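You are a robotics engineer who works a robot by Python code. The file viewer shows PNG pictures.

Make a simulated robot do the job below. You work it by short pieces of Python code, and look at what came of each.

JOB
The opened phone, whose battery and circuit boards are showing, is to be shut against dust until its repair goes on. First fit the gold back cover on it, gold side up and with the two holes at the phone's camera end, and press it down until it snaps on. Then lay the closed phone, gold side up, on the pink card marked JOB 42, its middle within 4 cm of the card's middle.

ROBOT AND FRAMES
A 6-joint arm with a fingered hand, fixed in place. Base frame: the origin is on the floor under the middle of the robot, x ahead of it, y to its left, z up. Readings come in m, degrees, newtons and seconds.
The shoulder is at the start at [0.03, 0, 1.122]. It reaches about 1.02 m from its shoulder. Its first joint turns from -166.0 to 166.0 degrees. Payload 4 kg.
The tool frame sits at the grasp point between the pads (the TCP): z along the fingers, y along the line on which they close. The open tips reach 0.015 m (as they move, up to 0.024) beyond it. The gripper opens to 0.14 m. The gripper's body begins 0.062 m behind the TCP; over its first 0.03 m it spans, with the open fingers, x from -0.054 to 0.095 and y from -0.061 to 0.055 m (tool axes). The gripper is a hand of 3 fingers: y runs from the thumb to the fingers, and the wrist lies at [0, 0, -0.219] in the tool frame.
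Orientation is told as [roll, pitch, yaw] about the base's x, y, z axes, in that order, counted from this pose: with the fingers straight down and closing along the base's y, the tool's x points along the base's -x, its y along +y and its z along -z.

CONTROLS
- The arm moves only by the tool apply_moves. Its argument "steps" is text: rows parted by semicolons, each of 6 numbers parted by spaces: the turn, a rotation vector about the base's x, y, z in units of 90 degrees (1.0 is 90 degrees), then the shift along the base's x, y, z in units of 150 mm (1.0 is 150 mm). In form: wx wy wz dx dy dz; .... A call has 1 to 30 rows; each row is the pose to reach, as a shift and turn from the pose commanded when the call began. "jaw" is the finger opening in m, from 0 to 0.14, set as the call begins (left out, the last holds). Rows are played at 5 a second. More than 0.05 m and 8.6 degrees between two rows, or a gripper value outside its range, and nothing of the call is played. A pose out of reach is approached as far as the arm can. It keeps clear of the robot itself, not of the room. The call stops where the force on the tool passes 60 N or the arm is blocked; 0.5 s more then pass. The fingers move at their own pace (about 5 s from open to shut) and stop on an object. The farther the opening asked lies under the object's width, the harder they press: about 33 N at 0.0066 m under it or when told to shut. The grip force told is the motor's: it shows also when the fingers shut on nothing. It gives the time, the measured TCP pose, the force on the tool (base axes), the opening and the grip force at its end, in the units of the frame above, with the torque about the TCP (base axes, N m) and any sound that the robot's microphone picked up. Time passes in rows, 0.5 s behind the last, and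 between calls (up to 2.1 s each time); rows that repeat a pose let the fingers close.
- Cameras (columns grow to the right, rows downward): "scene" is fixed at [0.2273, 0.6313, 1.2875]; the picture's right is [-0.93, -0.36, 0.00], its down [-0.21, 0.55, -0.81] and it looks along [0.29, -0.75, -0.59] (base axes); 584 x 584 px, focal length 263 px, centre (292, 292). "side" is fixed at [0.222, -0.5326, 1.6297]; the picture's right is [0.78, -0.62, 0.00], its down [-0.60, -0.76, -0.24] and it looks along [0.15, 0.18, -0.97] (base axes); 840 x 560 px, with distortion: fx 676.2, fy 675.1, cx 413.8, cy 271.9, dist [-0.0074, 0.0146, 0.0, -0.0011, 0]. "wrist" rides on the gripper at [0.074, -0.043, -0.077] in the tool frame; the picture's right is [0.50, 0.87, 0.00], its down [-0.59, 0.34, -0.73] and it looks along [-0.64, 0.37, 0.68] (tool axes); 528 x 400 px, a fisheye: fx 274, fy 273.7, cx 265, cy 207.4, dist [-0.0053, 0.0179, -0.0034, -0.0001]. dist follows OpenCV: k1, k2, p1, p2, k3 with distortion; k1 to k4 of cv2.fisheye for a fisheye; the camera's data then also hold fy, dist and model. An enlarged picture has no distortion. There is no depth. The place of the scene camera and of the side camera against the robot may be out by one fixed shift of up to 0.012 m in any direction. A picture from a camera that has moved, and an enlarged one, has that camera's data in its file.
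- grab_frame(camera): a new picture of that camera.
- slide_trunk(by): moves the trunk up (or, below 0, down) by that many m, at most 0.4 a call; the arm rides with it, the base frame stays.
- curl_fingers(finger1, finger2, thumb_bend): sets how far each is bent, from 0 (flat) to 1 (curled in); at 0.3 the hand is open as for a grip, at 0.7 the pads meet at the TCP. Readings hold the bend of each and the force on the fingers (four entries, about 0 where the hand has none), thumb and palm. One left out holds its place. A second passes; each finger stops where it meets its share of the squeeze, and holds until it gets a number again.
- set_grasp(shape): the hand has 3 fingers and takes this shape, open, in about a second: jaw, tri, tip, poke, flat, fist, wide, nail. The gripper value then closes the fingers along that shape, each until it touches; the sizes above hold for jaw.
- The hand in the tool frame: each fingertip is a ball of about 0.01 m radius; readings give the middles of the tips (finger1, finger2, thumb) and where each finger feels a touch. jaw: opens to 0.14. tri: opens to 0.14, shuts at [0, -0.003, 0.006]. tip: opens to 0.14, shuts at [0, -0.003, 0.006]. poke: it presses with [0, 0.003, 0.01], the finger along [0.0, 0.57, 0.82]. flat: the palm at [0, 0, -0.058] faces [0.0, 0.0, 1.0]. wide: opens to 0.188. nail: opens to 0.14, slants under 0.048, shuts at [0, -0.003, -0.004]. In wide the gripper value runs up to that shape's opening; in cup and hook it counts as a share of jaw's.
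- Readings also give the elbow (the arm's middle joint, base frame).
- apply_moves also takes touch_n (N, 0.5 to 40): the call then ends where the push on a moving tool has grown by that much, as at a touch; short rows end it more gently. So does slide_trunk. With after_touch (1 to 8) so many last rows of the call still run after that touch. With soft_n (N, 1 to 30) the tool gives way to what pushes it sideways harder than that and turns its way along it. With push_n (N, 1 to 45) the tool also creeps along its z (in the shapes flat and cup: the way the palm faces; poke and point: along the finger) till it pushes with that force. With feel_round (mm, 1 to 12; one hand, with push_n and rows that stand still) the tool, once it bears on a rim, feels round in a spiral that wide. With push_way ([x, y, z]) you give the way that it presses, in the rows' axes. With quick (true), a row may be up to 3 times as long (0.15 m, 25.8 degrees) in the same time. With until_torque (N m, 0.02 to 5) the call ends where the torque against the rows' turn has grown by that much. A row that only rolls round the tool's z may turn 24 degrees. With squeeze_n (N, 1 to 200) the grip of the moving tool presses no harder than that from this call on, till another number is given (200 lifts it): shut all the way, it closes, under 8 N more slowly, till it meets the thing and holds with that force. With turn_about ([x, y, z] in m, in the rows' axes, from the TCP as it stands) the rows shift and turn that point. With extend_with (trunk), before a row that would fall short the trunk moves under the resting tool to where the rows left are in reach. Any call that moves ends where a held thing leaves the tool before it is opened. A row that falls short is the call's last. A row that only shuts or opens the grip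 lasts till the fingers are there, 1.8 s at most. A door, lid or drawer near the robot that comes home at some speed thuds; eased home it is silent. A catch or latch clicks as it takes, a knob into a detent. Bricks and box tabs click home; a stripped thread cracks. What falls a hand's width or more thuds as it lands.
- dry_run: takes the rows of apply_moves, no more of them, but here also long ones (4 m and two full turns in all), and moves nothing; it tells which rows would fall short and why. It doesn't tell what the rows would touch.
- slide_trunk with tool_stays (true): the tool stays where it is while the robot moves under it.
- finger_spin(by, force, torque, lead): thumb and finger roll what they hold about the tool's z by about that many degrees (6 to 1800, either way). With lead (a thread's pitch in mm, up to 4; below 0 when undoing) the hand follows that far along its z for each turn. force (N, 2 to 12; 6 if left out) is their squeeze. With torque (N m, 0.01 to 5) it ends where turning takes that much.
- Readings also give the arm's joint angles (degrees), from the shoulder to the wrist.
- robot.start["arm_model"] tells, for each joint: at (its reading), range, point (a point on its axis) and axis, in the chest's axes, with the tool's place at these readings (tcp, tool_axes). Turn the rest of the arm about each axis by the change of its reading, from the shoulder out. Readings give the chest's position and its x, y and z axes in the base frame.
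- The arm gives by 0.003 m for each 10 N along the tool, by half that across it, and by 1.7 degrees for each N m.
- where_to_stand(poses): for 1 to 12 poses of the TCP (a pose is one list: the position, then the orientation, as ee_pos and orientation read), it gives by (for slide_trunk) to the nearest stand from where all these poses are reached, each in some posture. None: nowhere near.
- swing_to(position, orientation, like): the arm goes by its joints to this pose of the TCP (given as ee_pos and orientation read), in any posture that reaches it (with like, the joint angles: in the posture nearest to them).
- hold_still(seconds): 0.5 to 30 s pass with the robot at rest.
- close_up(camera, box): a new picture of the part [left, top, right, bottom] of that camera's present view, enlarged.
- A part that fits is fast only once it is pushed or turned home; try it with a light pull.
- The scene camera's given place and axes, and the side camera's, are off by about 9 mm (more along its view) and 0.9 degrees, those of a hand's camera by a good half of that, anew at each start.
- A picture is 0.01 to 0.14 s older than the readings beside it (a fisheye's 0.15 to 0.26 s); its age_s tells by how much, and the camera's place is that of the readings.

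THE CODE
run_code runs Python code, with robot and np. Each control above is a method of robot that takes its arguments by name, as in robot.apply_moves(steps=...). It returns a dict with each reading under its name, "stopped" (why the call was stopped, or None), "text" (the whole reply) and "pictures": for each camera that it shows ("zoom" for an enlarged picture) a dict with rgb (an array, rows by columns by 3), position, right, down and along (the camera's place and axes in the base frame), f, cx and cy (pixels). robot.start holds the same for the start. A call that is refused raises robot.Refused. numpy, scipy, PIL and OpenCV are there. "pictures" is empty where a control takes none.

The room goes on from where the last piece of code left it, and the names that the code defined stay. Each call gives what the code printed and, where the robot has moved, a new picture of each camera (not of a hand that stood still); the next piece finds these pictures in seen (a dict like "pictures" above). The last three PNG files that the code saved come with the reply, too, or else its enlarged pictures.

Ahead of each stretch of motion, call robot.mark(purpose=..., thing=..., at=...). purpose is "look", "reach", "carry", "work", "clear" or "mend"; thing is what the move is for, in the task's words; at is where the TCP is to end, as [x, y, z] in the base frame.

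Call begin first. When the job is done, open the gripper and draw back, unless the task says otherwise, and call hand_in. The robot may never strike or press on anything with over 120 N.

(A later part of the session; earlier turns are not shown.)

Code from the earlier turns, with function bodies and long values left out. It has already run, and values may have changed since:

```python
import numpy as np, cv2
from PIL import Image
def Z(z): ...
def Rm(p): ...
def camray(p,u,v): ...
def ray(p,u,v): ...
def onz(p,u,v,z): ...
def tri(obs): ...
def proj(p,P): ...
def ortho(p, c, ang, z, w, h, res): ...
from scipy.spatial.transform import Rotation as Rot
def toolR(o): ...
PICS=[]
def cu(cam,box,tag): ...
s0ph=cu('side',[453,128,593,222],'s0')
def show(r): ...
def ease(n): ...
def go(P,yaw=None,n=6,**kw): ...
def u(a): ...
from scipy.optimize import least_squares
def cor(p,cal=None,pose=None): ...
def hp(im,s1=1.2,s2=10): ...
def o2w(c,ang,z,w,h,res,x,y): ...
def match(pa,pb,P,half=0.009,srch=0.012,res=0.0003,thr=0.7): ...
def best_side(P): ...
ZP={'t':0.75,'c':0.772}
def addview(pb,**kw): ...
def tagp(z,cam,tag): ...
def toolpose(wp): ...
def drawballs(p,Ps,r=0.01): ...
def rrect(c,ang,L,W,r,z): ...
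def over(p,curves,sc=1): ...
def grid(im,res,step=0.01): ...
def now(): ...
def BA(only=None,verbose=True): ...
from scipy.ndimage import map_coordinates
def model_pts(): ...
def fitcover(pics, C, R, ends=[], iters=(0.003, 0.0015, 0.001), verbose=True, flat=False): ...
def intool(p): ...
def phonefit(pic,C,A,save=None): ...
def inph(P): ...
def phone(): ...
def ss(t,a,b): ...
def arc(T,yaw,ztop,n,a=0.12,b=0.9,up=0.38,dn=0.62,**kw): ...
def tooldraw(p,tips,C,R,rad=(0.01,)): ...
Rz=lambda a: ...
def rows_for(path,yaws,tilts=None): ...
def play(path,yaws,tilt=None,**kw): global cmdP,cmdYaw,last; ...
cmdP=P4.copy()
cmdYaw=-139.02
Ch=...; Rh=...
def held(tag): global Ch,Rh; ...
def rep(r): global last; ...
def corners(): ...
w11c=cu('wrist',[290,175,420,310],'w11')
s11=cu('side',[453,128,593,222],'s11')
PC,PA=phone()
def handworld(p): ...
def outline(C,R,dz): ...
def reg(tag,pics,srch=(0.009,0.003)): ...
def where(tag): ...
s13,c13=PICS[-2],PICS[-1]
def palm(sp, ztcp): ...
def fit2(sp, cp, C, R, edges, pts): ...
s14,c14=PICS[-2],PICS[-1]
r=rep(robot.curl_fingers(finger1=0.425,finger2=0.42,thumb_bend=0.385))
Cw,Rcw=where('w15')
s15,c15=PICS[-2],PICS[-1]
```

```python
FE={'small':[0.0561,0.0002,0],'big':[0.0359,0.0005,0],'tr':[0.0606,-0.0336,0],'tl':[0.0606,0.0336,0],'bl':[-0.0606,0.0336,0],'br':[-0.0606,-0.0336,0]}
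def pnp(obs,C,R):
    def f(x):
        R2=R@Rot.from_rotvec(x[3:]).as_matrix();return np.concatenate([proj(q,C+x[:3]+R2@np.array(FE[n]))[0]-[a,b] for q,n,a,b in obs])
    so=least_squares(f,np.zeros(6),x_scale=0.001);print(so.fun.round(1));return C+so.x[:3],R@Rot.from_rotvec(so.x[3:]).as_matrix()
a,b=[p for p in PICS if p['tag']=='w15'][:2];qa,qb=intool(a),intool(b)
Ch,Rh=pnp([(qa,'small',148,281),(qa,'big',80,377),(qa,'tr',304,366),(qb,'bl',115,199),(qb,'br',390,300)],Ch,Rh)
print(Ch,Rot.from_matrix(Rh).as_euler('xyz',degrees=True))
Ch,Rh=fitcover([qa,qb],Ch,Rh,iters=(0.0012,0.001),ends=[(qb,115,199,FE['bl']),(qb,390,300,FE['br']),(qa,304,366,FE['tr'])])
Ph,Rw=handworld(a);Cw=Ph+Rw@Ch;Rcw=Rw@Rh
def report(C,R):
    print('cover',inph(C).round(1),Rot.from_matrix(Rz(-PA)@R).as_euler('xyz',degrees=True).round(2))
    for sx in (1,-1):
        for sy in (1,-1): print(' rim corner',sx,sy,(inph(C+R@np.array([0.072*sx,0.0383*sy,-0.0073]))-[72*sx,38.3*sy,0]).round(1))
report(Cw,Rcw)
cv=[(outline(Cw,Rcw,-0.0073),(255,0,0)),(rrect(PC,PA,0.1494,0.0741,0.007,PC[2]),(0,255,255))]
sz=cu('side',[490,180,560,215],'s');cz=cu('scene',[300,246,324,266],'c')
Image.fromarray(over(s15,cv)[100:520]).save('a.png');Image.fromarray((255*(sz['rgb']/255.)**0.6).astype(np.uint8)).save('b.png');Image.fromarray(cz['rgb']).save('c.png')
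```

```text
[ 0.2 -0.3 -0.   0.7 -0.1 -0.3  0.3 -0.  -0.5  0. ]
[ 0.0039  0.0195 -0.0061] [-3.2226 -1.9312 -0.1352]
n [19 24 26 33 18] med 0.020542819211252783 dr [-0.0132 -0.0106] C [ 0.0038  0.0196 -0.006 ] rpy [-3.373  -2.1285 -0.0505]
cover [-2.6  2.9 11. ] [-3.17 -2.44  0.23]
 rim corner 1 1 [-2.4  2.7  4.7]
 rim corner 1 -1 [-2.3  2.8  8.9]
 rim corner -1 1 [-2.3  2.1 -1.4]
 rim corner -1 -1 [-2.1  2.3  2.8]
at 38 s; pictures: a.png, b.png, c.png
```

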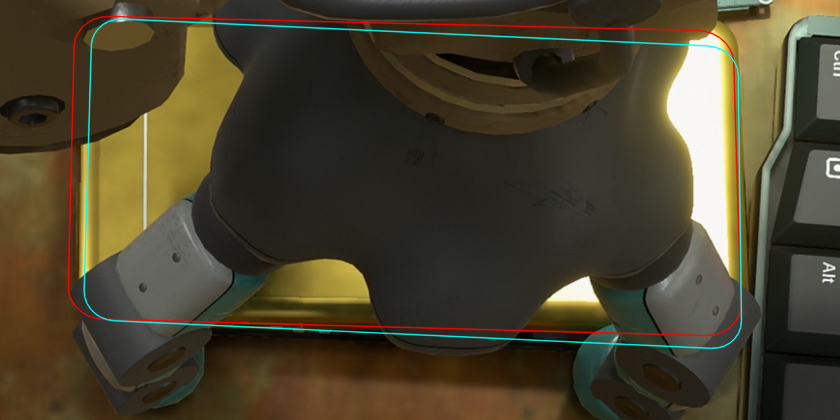

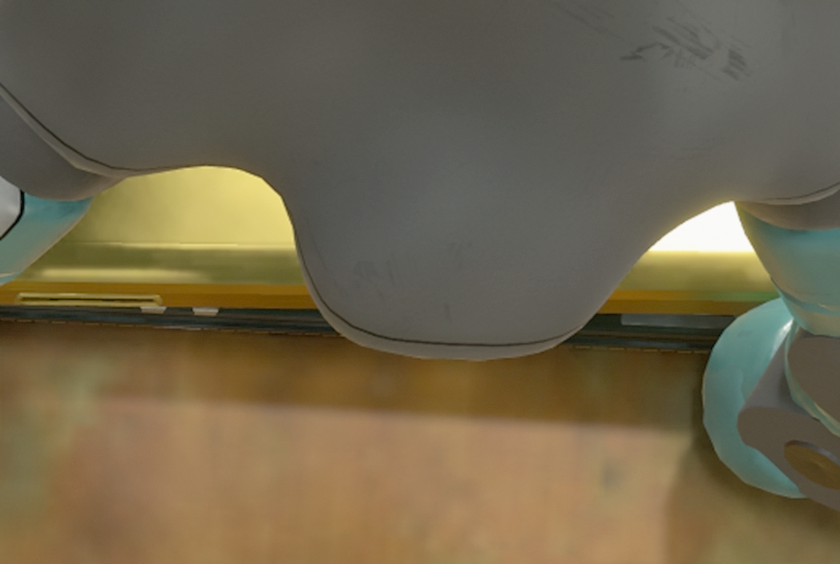

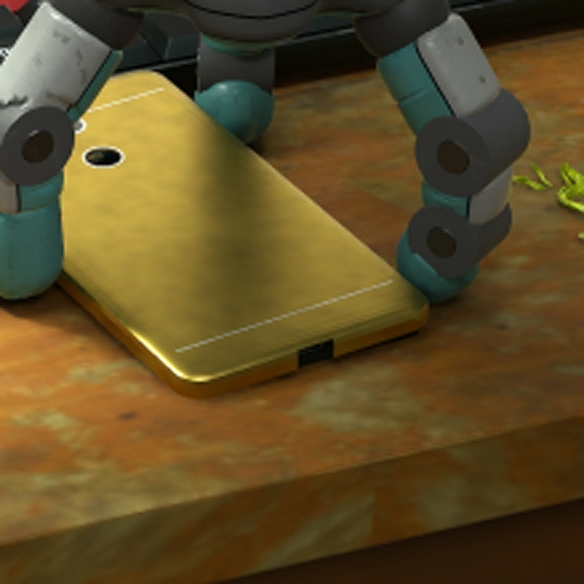

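```python
T=cmdP+0.0025*u(PA)-0.0033*u(PA+90)
robot.mark(purpose='work',thing='gold back cover',at=T.tolist())
r=go(T,n=5)
def findcover(qs,C,R):
    # coarse search for the white rings and lines, then the fine fit
    MPt,MN,MT=model_pts();Bs=[]
    for q in qs:
        B=q['rgb'][:,:,2].astype(np.float32);B=cv2.morphologyEx(B,cv2.MORPH_TOPHAT,cv2.getStructuringElement(cv2.MORPH_ELLIPSE,(13,13)))
        Bs.append(cv2.distanceTransform((B<35).astype(np.uint8),cv2.DIST_L2,5))
    def f(x):
        X=C+x[:3]+MPt@(R@Rot.from_rotvec(x[3:]).as_matrix()).T;e=np.full(len(X),6.0)
        for q,B in zip(qs,Bs):
            uv=proj(q,X);ok=(uv.min(1)>1)&(uv[:,0]<B.shape[1]-2)&(uv[:,1]<B.shape[0]-2);e[ok]=map_coordinates(B,uv[ok,::-1].T,order=1)
        return np.r_[e,x[:3]/0.004,x[3:]/0.04]
    rng=np.random.default_rng(0);best=None
    for i in range(30):
        so=least_squares(f,rng.normal(size=6)*[.003,.003,.003,.02,.02,.02]*(i>0),loss='soft_l1',f_scale=3,x_scale=0.001,diff_step=None,max_nfev=40)
        if best is None or so.cost<best.cost: best=so
    return fitcover(qs,C+best.x[:3],R@Rot.from_rotvec(best.x[3:]).as_matrix(),iters=(0.0015,0.001,0.001))
def held(tag):
    global Ch,Rh
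    a=cu('wrist',[240,0,460,170],tag);b=cu('wrist',[105,170,300,310],tag)
    Ch,Rh=findcover([intool(a),intool(b)],Ch,Rh);return a,b
Cw,Rcw=where('w16');s16,c16=PICS[-2],PICS[-1];report(Cw,Rcw)
Pp=palm(s16,r['ee_pos'][2])
```

```text
time_s: 39.3
ee_pos: [0.5494, -0.3657, 0.768]
orientation: [-0.2, 0.2, 139.6]
force: [-0.4, 1.0, 1.3]
wrist_torque: [0.05, -0.06, 0.0]
opening: 0.0933
gripper_force: 1.8
bend: [0.42, 0.42, 0.38]
finger forces: [1.0, 0.1, 0.1, 0.0, 1.8, 0.1]
fingertips: [[0.0502, 0.0297, 0.005], [-0.0527, 0.0298, 0.0035], [0.0001, -0.0658, 0.0053]]
touch: [[0.0499, 0.0276, 0.0107], -, [-0.0004, -0.0584, 0.0089]]
joint angles: [35.2, 67.9, 0.0, 144.0, 0.2, 89.6, 95.2] 

n [19 24 26 33] med 0.00922657335280108 dr [-0.0019 -0.0031] C [ 0.0025  0.0192 -0.0058] rpy [-3.2061 -2.1572 -0.4182]
top z at thumb,f1,f2 (mm) [np.float64(-8.1), np.float64(-1.97), np.float64(-5.74)]
[array([ 0.5482, -0.3632,  0.7664]), array([ 0.5482, -0.3632,  0.7664]), array([ 0.5482, -0.3632,  0.7664]), array([ 0.5482, -0.3632,  0.7664])]
w16 15 (array([-0.6326,  2.4678,  0.    ]), array([0.8238, 0.2958, 0.    ]))
w16 4 (array([-1.8714,  1.5664,  0.    ]), array([0.2309, 0.0406, 0.    ]))
w16 16 (array([-0.0335, -0.0176,  0.    ]), array([0.1779, 0.1544, 0.    ]))
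w16 4 (array([0.002 , 0.0361, 0.    ]), array([0.1389, 0.0699, 0.    ]))
[ 2.1067 -2.2293  0.6727  0.2243  1.4896  0.243 ] 0.2790930184340401
tcp [ 0.5503 -0.3655  0.7671] [ -3.6373 -19.0311  16.5208] cover [-1.2232  0.198  10.8075] rim [-0.9107 -0.1861  3.5243] [-3.0102 -2.4637 -0.1341]
cover [-1.2  0.2 10.8] [-3.01 -2.46 -0.13]
 rim corner 1 1 [-0.8 -0.4  4.6]
 rim corner 1 -1 [-1.2 -0.3  8.6]
 rim corner -1 1 [-0.7 -0.1 -1.6]
 rim corner -1 -1 [-1.   0.   2.4]
palm 0.96 [ -3.7043 -19.0745  17.4145]
palm 0.97 [ -3.6693 -19.0049  17.4145]
at 39 s; pictures: scene, wrist, side, a.png, b.png, c.png
```

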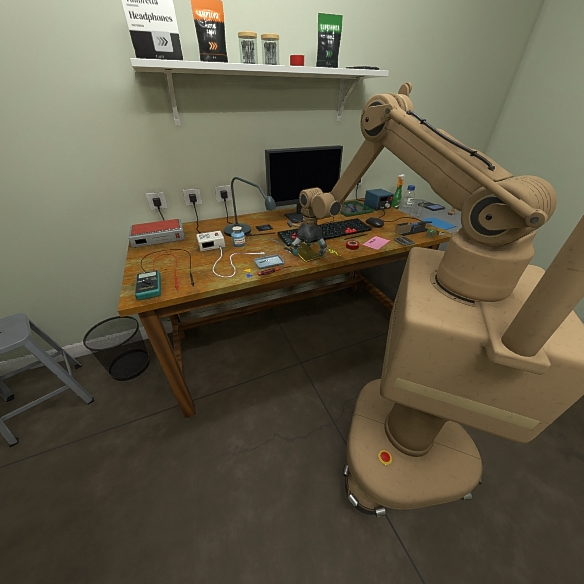

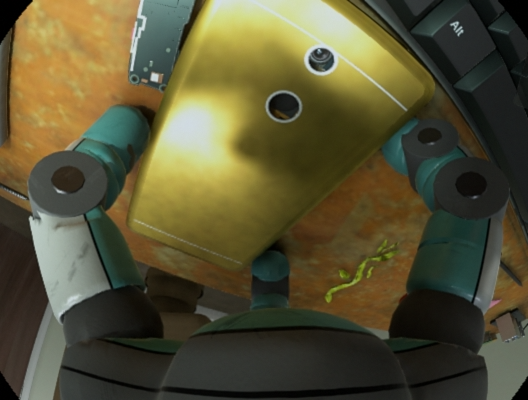

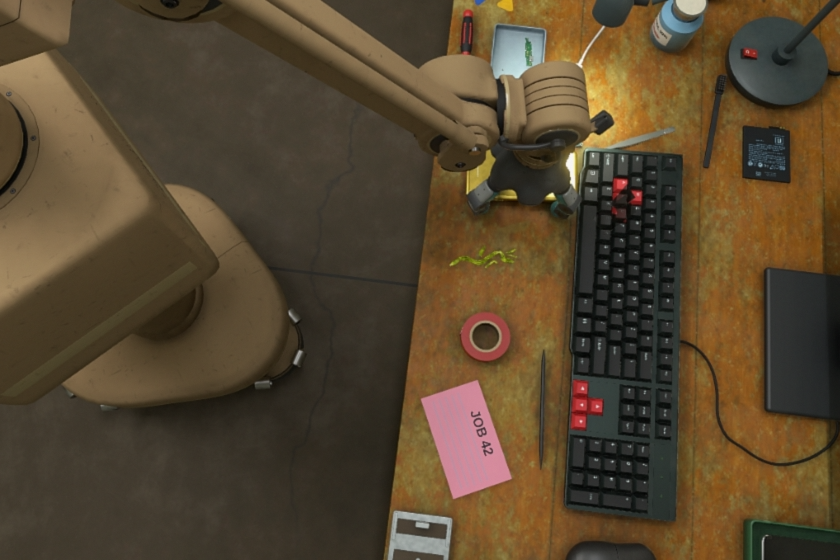

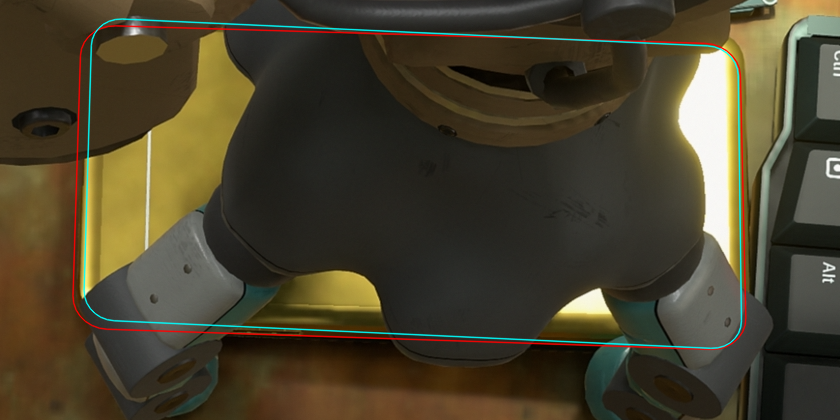

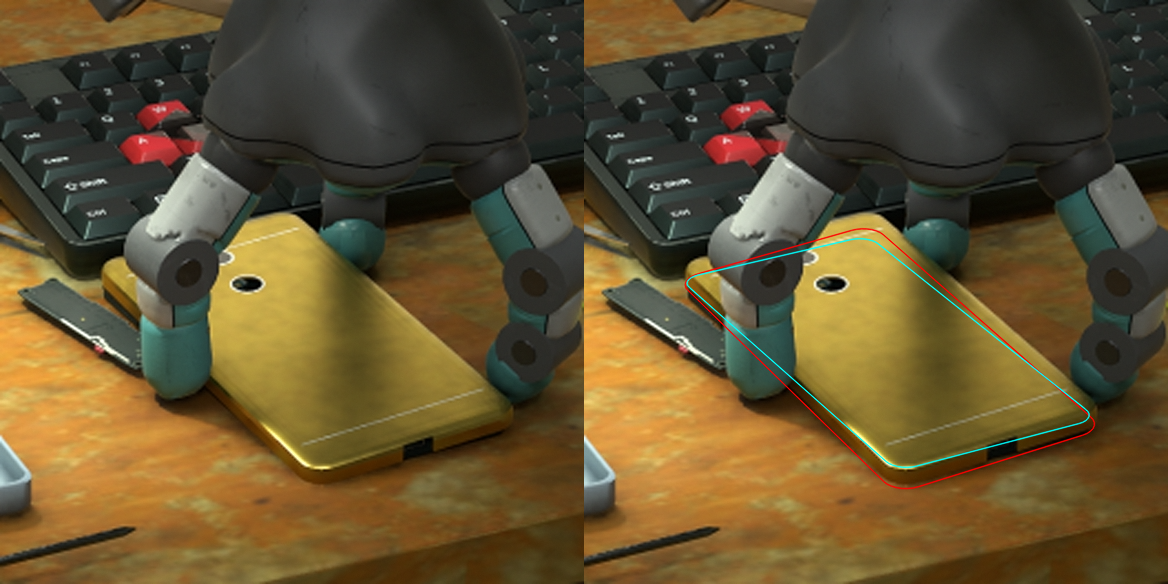

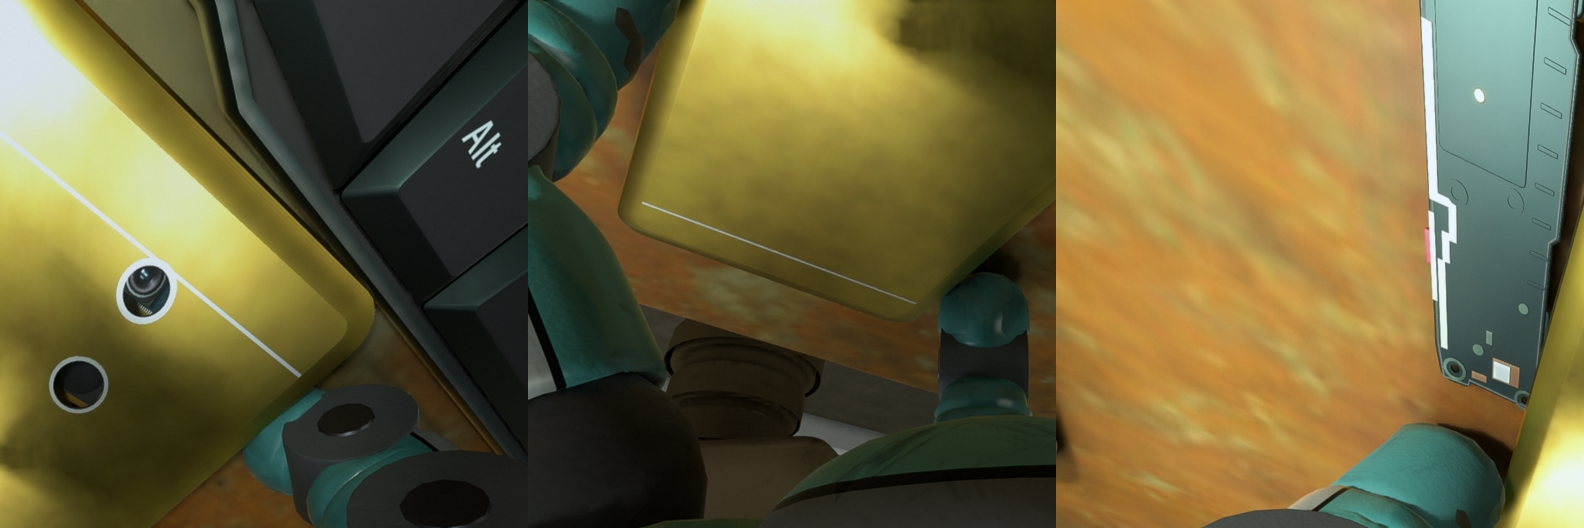

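```python
robot.mark(purpose='clear',thing='gold back cover',at=(cmdP+[0,0,0.022]).tolist())
r=play([cmdP+np.array([0,0,z]) for z in (0,0.0003,0.002,0.007,0.014,0.02,0.022)],[cmdYaw]*7,jaw=0.122)
Ch=Ch+np.array([0,0,-0.022])
Cw,Rcw=where('w17');s17,c17=PICS[-2],PICS[-1];report(Cw,Rcw)
```

```text
time_s: 42.0
ee_pos: [0.55, -0.3658, 0.7887]
orientation: [-0.2, 0.2, 139.6]
force: [0.1, -0.8, 0.3]
wrist_torque: [-0.04, 0.02, -0.01]
opening: 0.1218
gripper_force: 0.1
bend: [0.35, 0.35, 0.35]
finger forces: [0.0, 0.0, 0.0, 0.1, 0.0, 0.0]
fingertips: [[0.0621, 0.0363, 0.0045], [-0.0616, 0.0361, 0.0052], [-0.0003, -0.0717, 0.0058]]
joint angles: [35.2, 65.1, 0.0, 142.6, 0.2, 89.6, 95.2] 

n [19 24 27 33] med 0.007575243042500474 dr [-0.0126 -0.007 ] C [ 0.0021  0.019  -0.0283] rpy [-0.103  -1.5092 -0.5595]
top z at thumb,f1,f2 (mm) [np.float64(-28.5), np.float64(-27.05), np.float64(-29.68)]
[array([ 0.5492, -0.3639,  0.7891]), array([ 0.5492, -0.3639,  0.7891]), array([ 0.5492, -0.3639,  0.7891]), array([ 0.5492, -0.3639,  0.7891])]
w17 19 (array([-4.9866,  1.309 ,  0.    ]), array([1.6756, 0.5622, 0.    ]))
w17 3 (array([-0.9691,  2.5432,  0.    ]), array([0.07  , 0.0971, 0.    ]))
w17 19 (array([-0.0158,  0.0016,  0.    ]), array([0.1672, 0.1462, 0.    ]))
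w17 3 (array([0.0129, 0.0133, 0.    ]), array([0.009, 0.001, 0.   ]))
[ 0.6527 -1.9723 -1.2088  1.9975 -2.2404  0.7155] 0.3118605770605661
tcp [ 0.5498 -0.3659  0.7879] [ -3.7097 -19.645   37.2908] cover [-1.4351 -0.5451  9.0725] rim [-1.1812 -0.5336  1.7769] [ 0.0985 -1.9927 -0.2586]
cover [-1.4 -0.5  9.1] [ 0.1  -1.99 -0.26]
 rim corner 1 1 [-1.1 -0.9  4.3]
 rim corner 1 -1 [-1.4 -0.9  4.2]
 rim corner -1 1 [-1.  -0.2 -0.7]
 rim corner -1 -1 [-1.3 -0.2 -0.8]
at 42 s; pictures: scene, wrist, side, a.png, b.png, c.png
```

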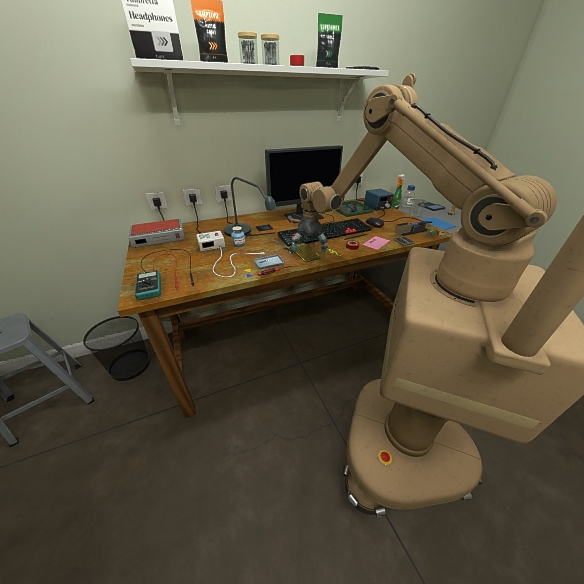

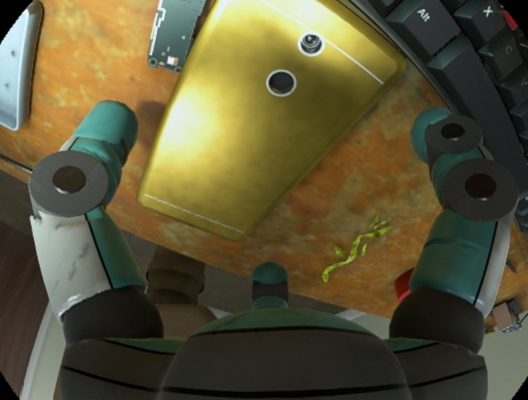

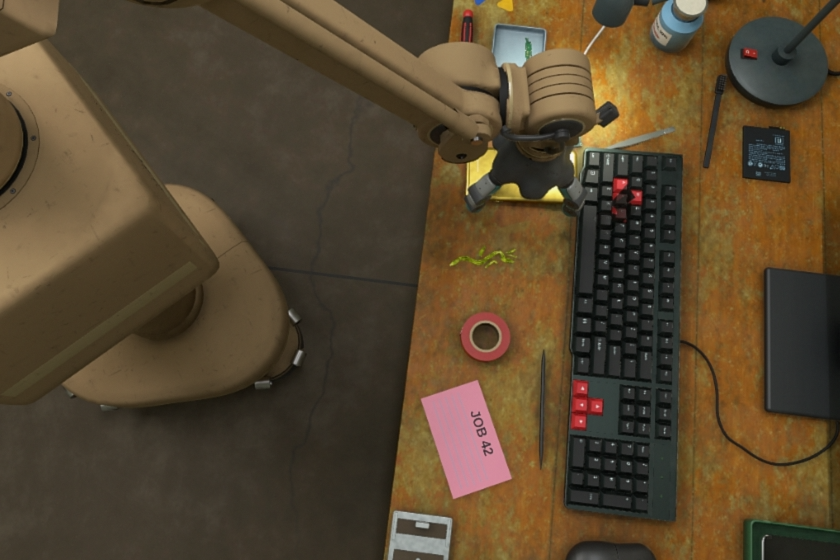

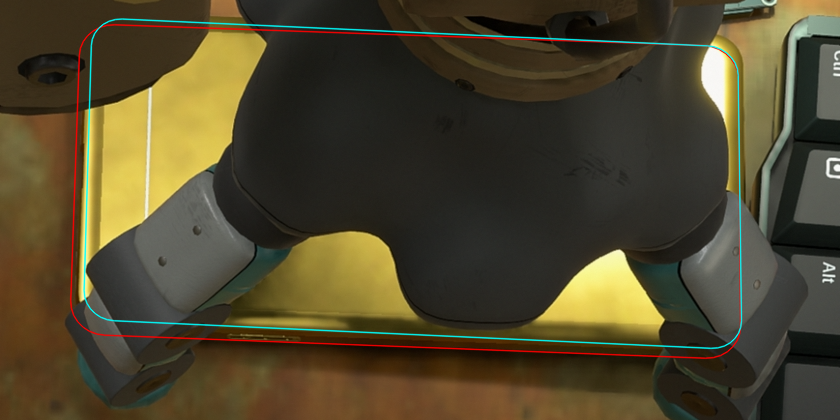

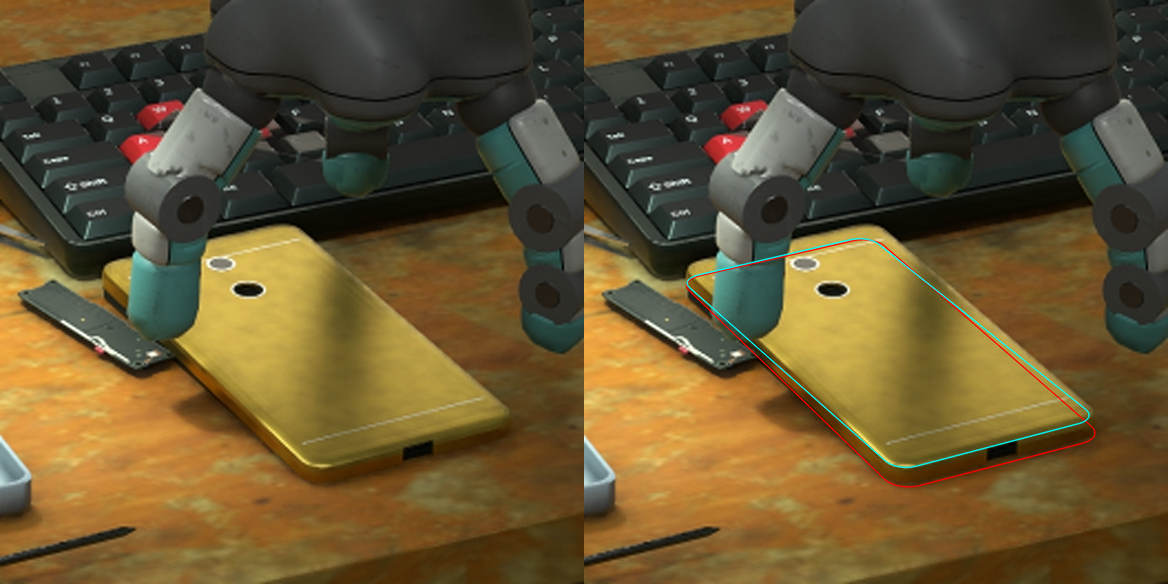

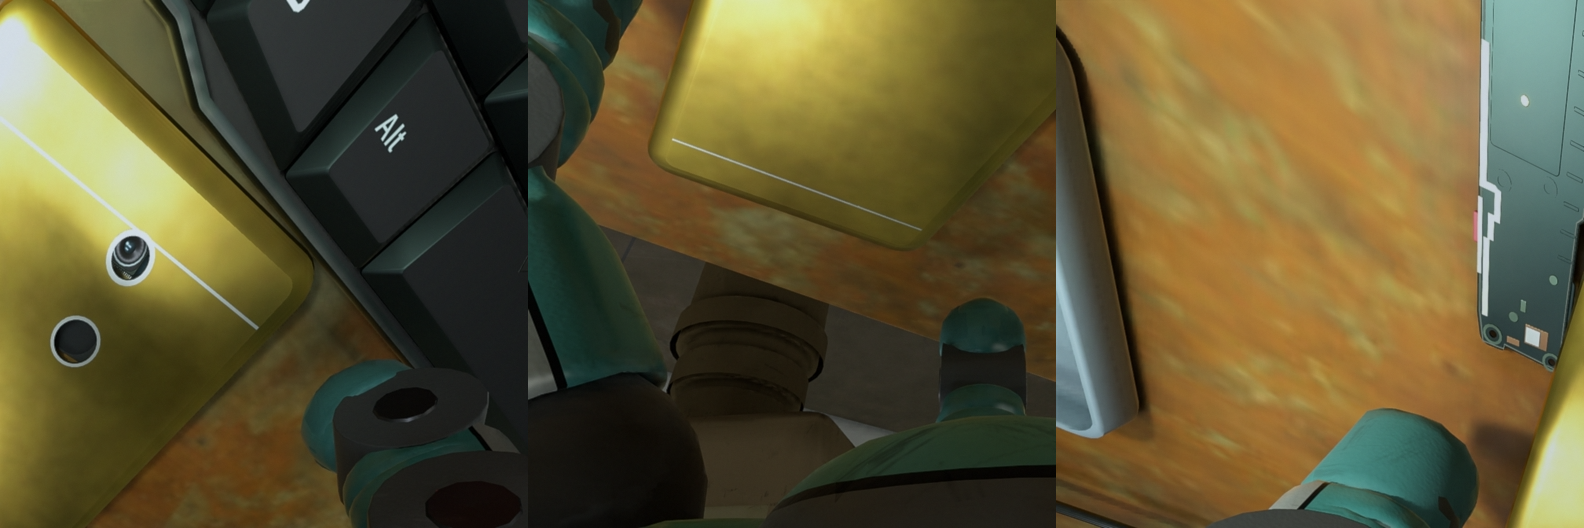

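```python
a=[p for p in PICS if p['tag']=='w17'][0]
print('lens now',inph(onz(cor(a),129,249,ZP['t']+0.0055)),'before',inph(onz(cor(s0ph),660,291,ZP['t']+0.0055)))
T=PC+0.012*u(PA)-0.004*u(PA+90);T[2]=0.780
robot.mark(purpose='reach',thing='gold back cover',at=[float(T[0]),float(T[1]),0.775])
n=14;t=np.arange(1,n+1)/n;P=cmdP+(T-cmdP)*ss(t,0,0.9)[:,None];P[:,2]=cmdP[2]+(T[2]-cmdP[2])*ss(t,0.5,1)
r=play(list(P),[cmdYaw]*n,jaw=0.04)
robot.mark(purpose='work',thing='gold back cover',at=[float(T[0]),float(T[1]),0.772])
r=play([cmdP]*6,[cmdYaw]*6,push_n=4)
cmdP[2]=r['ee_pos'][2]
s18=cu('side',[453,128,593,222],'s');c18=cu('scene',[282,228,326,268],'c')
```

```text
lens now [55.3202 -0.4896  5.5   ] before [56.4243  0.2578  5.5   ]
time_s: 46.9
ee_pos: [0.5729, -0.3642, 0.7809]
orientation: [-0.2, 0.2, 139.6]
force: [0.3, -0.6, 0.3]
wrist_torque: [0.0, -0.01, 0.0]
opening: 0.0391
gripper_force: 0.0
bend: [0.59, 0.59, 0.59]
finger forces: [0.1, 0.1, 0.0, 0.0, 0.0, 0.1]
fingertips: [[0.0258, 0.0147, 0.0045], [-0.0262, 0.0146, 0.0068], [-0.0001, -0.0302, 0.0063]]
joint angles: [33.9, 67.9, 0.0, 140.4, 0.2, 89.6, 96.5] 

time_s: 48.3
ee_pos: [0.5728, -0.3636, 0.7773]
orientation: [-0.3, 0.3, 139.7]
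force: [-0.7, 0.4, 4.4]
mean force: [-0.13, 0.08, 1.53]
wrist_torque: [0.02, -0.07, 0.0]
opening: 0.0393
gripper_force: 0.1
bend: [0.59, 0.59, 0.59]
finger forces: [1.3, 0.0, 0.0, 0.0, 2.4, 0.0]
fingertips: [[0.0269, 0.0151, 0.0052], [-0.0262, 0.0146, 0.0068], [-0.0001, -0.0302, 0.0063]]
touch: [[0.0259, 0.0085, 0.0172], -, [0.0058, -0.0311, 0.0185]]
joint angles: [33.9, 68.4, 0.0, 140.5, 0.2, 89.5, 96.5]
at 48 s; pictures: scene, wrist, side, 147_zoom.png, 148_zoom.png
```

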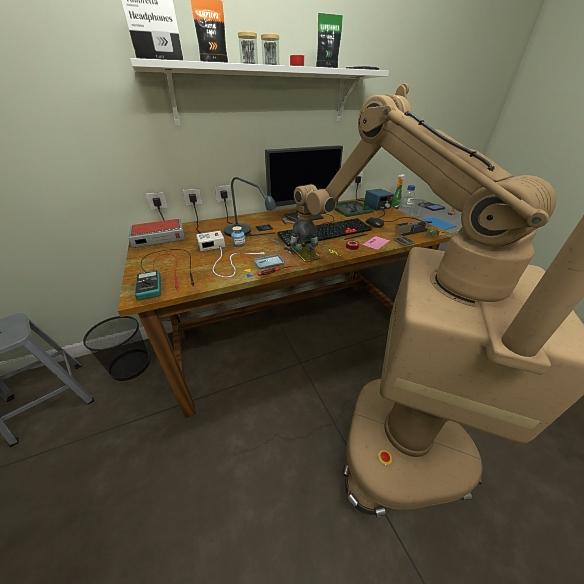

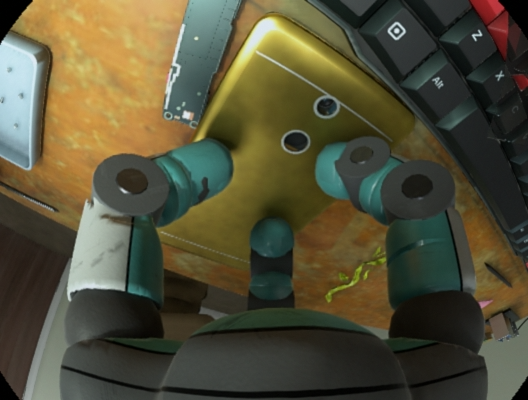

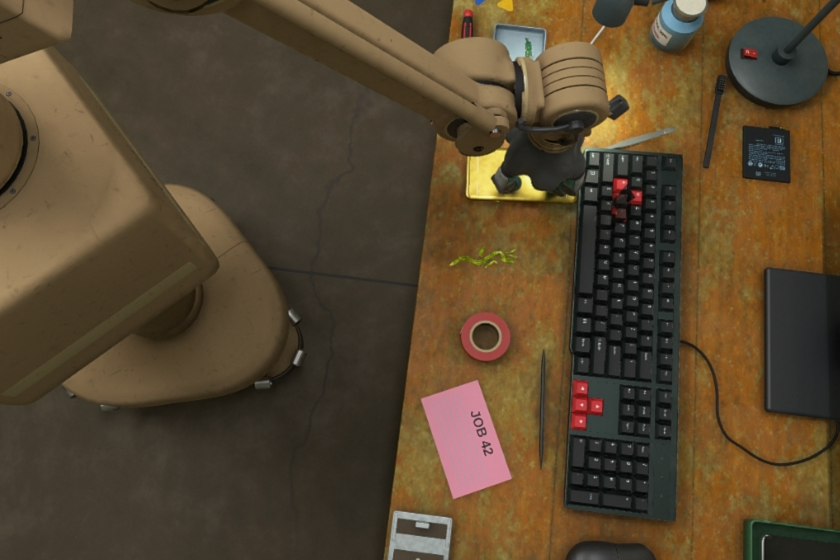

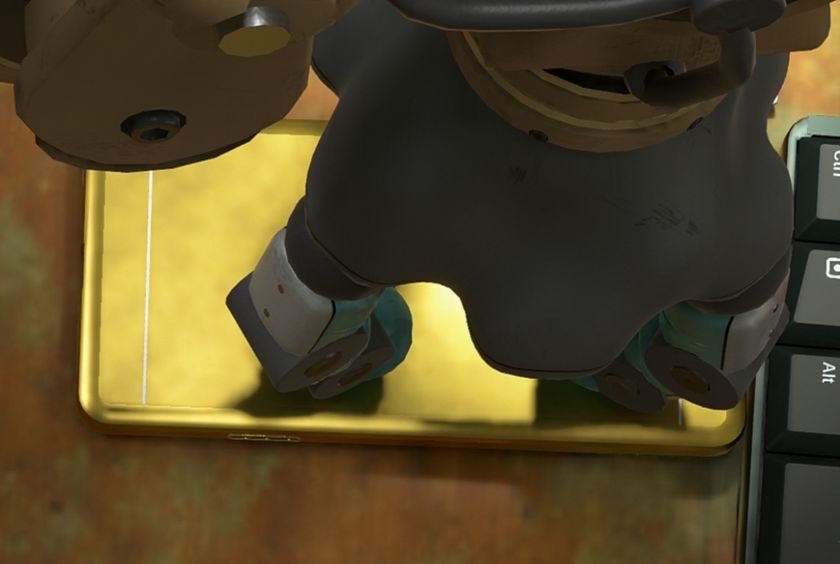

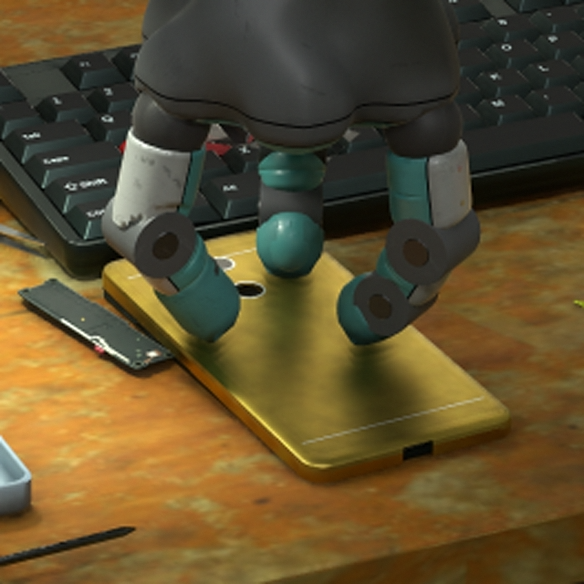

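```python
e=ease(5);P=[cmdP+0.0015*u(PA)*t for t in e];P+=[P[-1]]*3
r=play(P,[cmdYaw]*8,push_n=14)
cmdP[2]=r['ee_pos'][2]
s19=cu('side',[453,128,593,222],'s');c19=cu('scene',[282,228,326,268],'c');w19=cu('wrist',[220,0,430,170],'w19')
```

```text
time_s: 50.1
ee_pos: [0.5727, -0.3639, 0.7769]
orientation: [-0.4, 0.7, 139.8]
force: [-0.4, 1.5, 13.6]
mean force: [-0.3, 1.25, 14.38]
wrist_torque: [-0.04, -0.22, 0.03]
opening: 0.04
gripper_force: 0.0
bend: [0.59, 0.59, 0.58]
finger forces: [7.6, 0.1, 0.1, 0.1, 6.6, 0.0]
fingertips: [[0.0269, 0.0151, 0.0052], [-0.0262, 0.0146, 0.0068], [-0.0004, -0.0312, 0.0057]]
touch: [[0.0236, 0.0119, 0.0176], -, [0.006, -0.0314, 0.0183]]
joint angles: [34.0, 68.5, 0.0, 140.7, 0.4, 89.3, 96.3]
at 50 s; pictures: scene, wrist, side, 151_zoom.png, 152_zoom.png, 153_zoom.png
```

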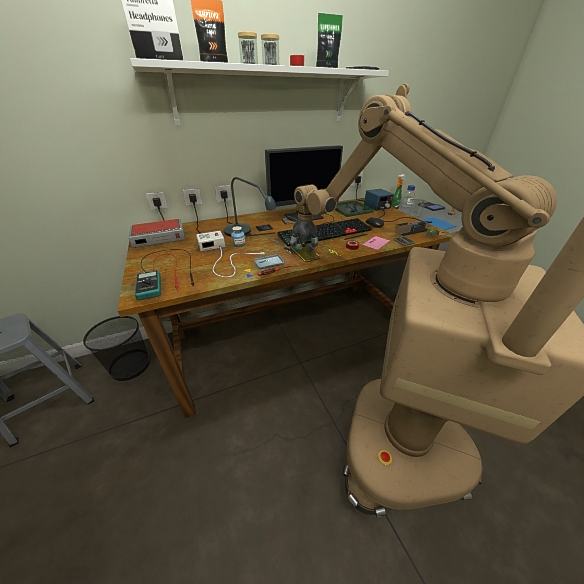

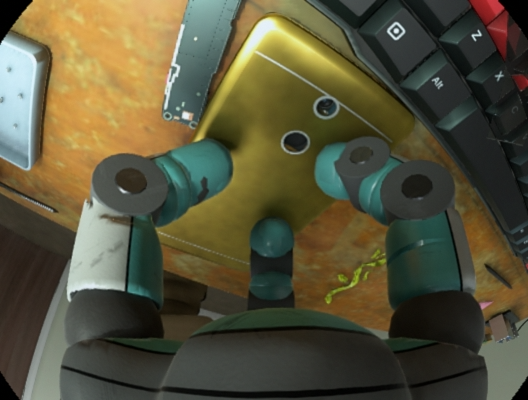

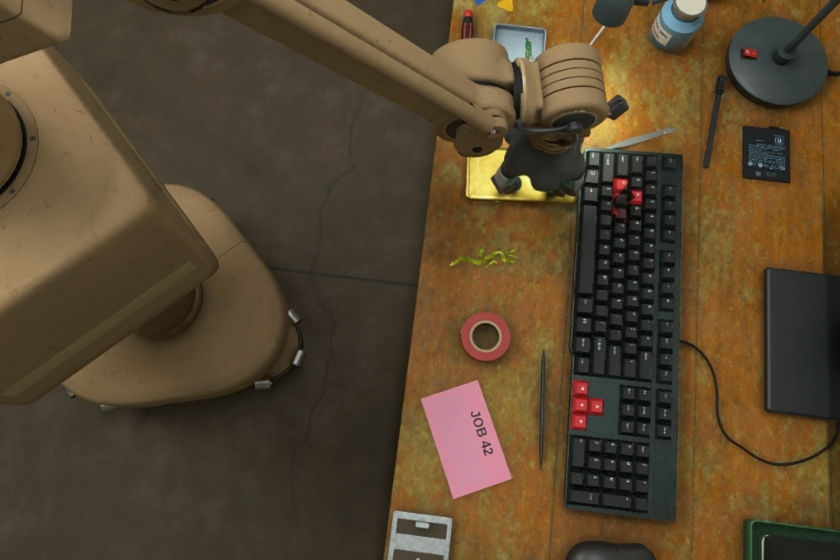

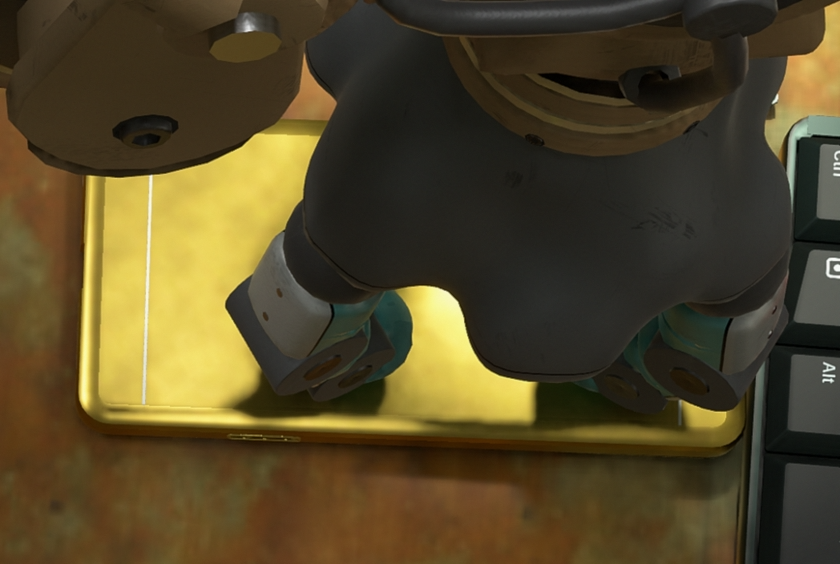

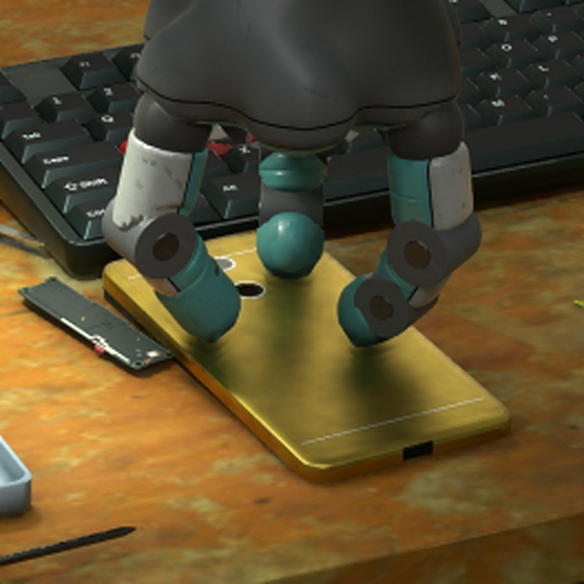

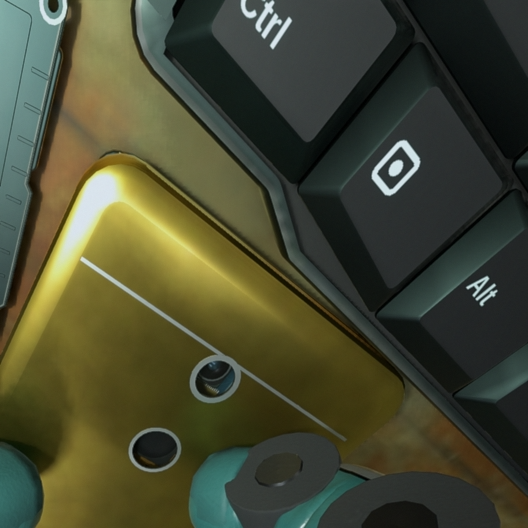

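```python
e1=cu('wrist',[245,2,315,60],'w19');e2=cu('wrist',[330,50,425,135],'w19');e3=cu('scene',[287,243,299,255],'c')
Ch,Rh=pnp([(intool(w19),'small',215,379),(intool(w19),'big',155,450),(intool(w19),'tl',82,259),(intool(w19),'tr',346,440)],np.array([-0.013,0.003,-0.018]),np.eye(3))
w19b=cu('wrist',[150,200,260,280],'w19')
Ch,Rh=fitcover([intool(w19),intool(w19b)],Ch,Rh,iters=(0.002,0.001,0.001))
def gam(p,g=0.6): return (255*(p['rgb']/255.)**g).astype(np.uint8)
Image.fromarray(cv2.resize(np.hstack([gam(e1),gam(e2)]),None,fx=1.5,fy=1.5,interpolation=cv2.INTER_CUBIC)).save('a.png');Image.fromarray(gam(e3)).save('b.png')
print('camera in cover frame',(intool(e1)['position']-Ch)@Rh)
```

```text
[-0.1  0.1 -0.  -0.   0.1 -0.   0.1 -0.1]
n [19 24 28 32] med 0.0070409947475896795 dr [-0.0157 -0.0072] C [-0.0138  0.0026 -0.0173] rpy [-0.3933 -1.0987 -0.6937]
camera in cover frame [0.0859 0.0423 0.0936]
at 50 s; pictures: a.png, b.png
```

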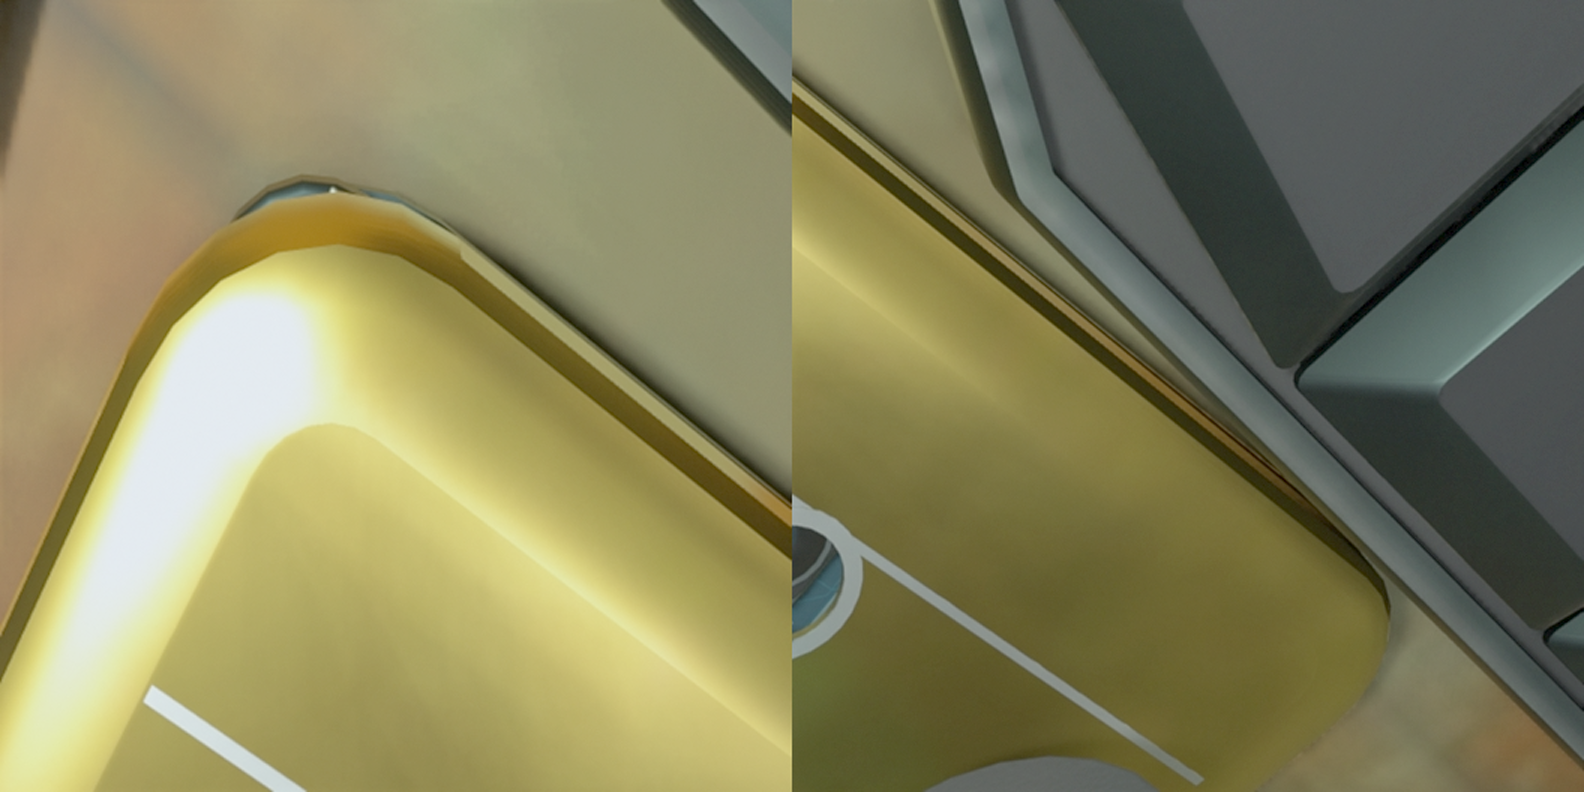

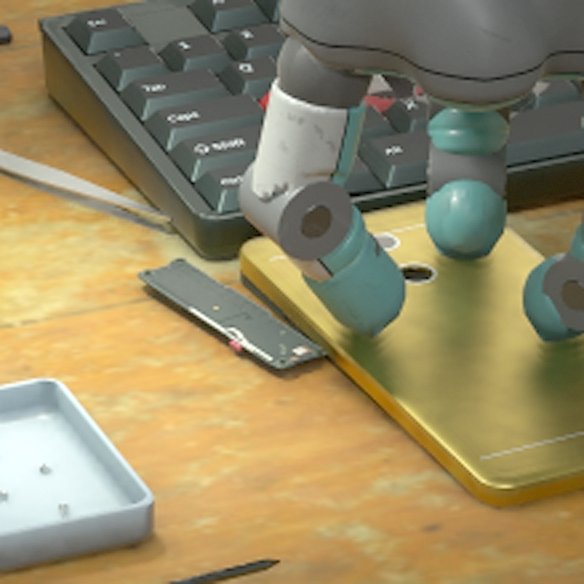

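```python
e=np.r_[0,0,ease(6)];P=[cmdP+0.0035*u(PA)*t for t in e]
r=play(P,[cmdYaw]*len(P),push_n=4)
cmdP[2]=r['ee_pos'][2]
s20=cu('side',[453,128,593,222],'s');c20=cu('scene',[282,228,326,268],'c');w20=cu('wrist',[220,0,430,170],'w20')
```

```text
time_s: 52.1
ee_pos: [0.5768, -0.3672, 0.7775]
orientation: [-0.2, 0.5, 139.6]
force: [-1.7, 0.8, 4.1]
wrist_torque: [-0.02, -0.03, -0.02]
opening: 0.0392
gripper_force: 0.0
bend: [0.59, 0.59, 0.59]
finger forces: [2.9, 0.1, 0.1, 0.0, 1.7, 0.0]
fingertips: [[0.0269, 0.0151, 0.0052], [-0.0262, 0.0146, 0.0068], [-0.0001, -0.0301, 0.0058]]
touch: [[0.025, 0.0101, 0.0172], -, [0.0063, -0.0303, 0.0187]]
joint angles: [33.9, 68.9, 0.0, 139.8, 0.2, 89.6, 96.4]
at 52 s; pictures: scene, wrist, side, 160_zoom.png, 161_zoom.png, 162_zoom.png
```

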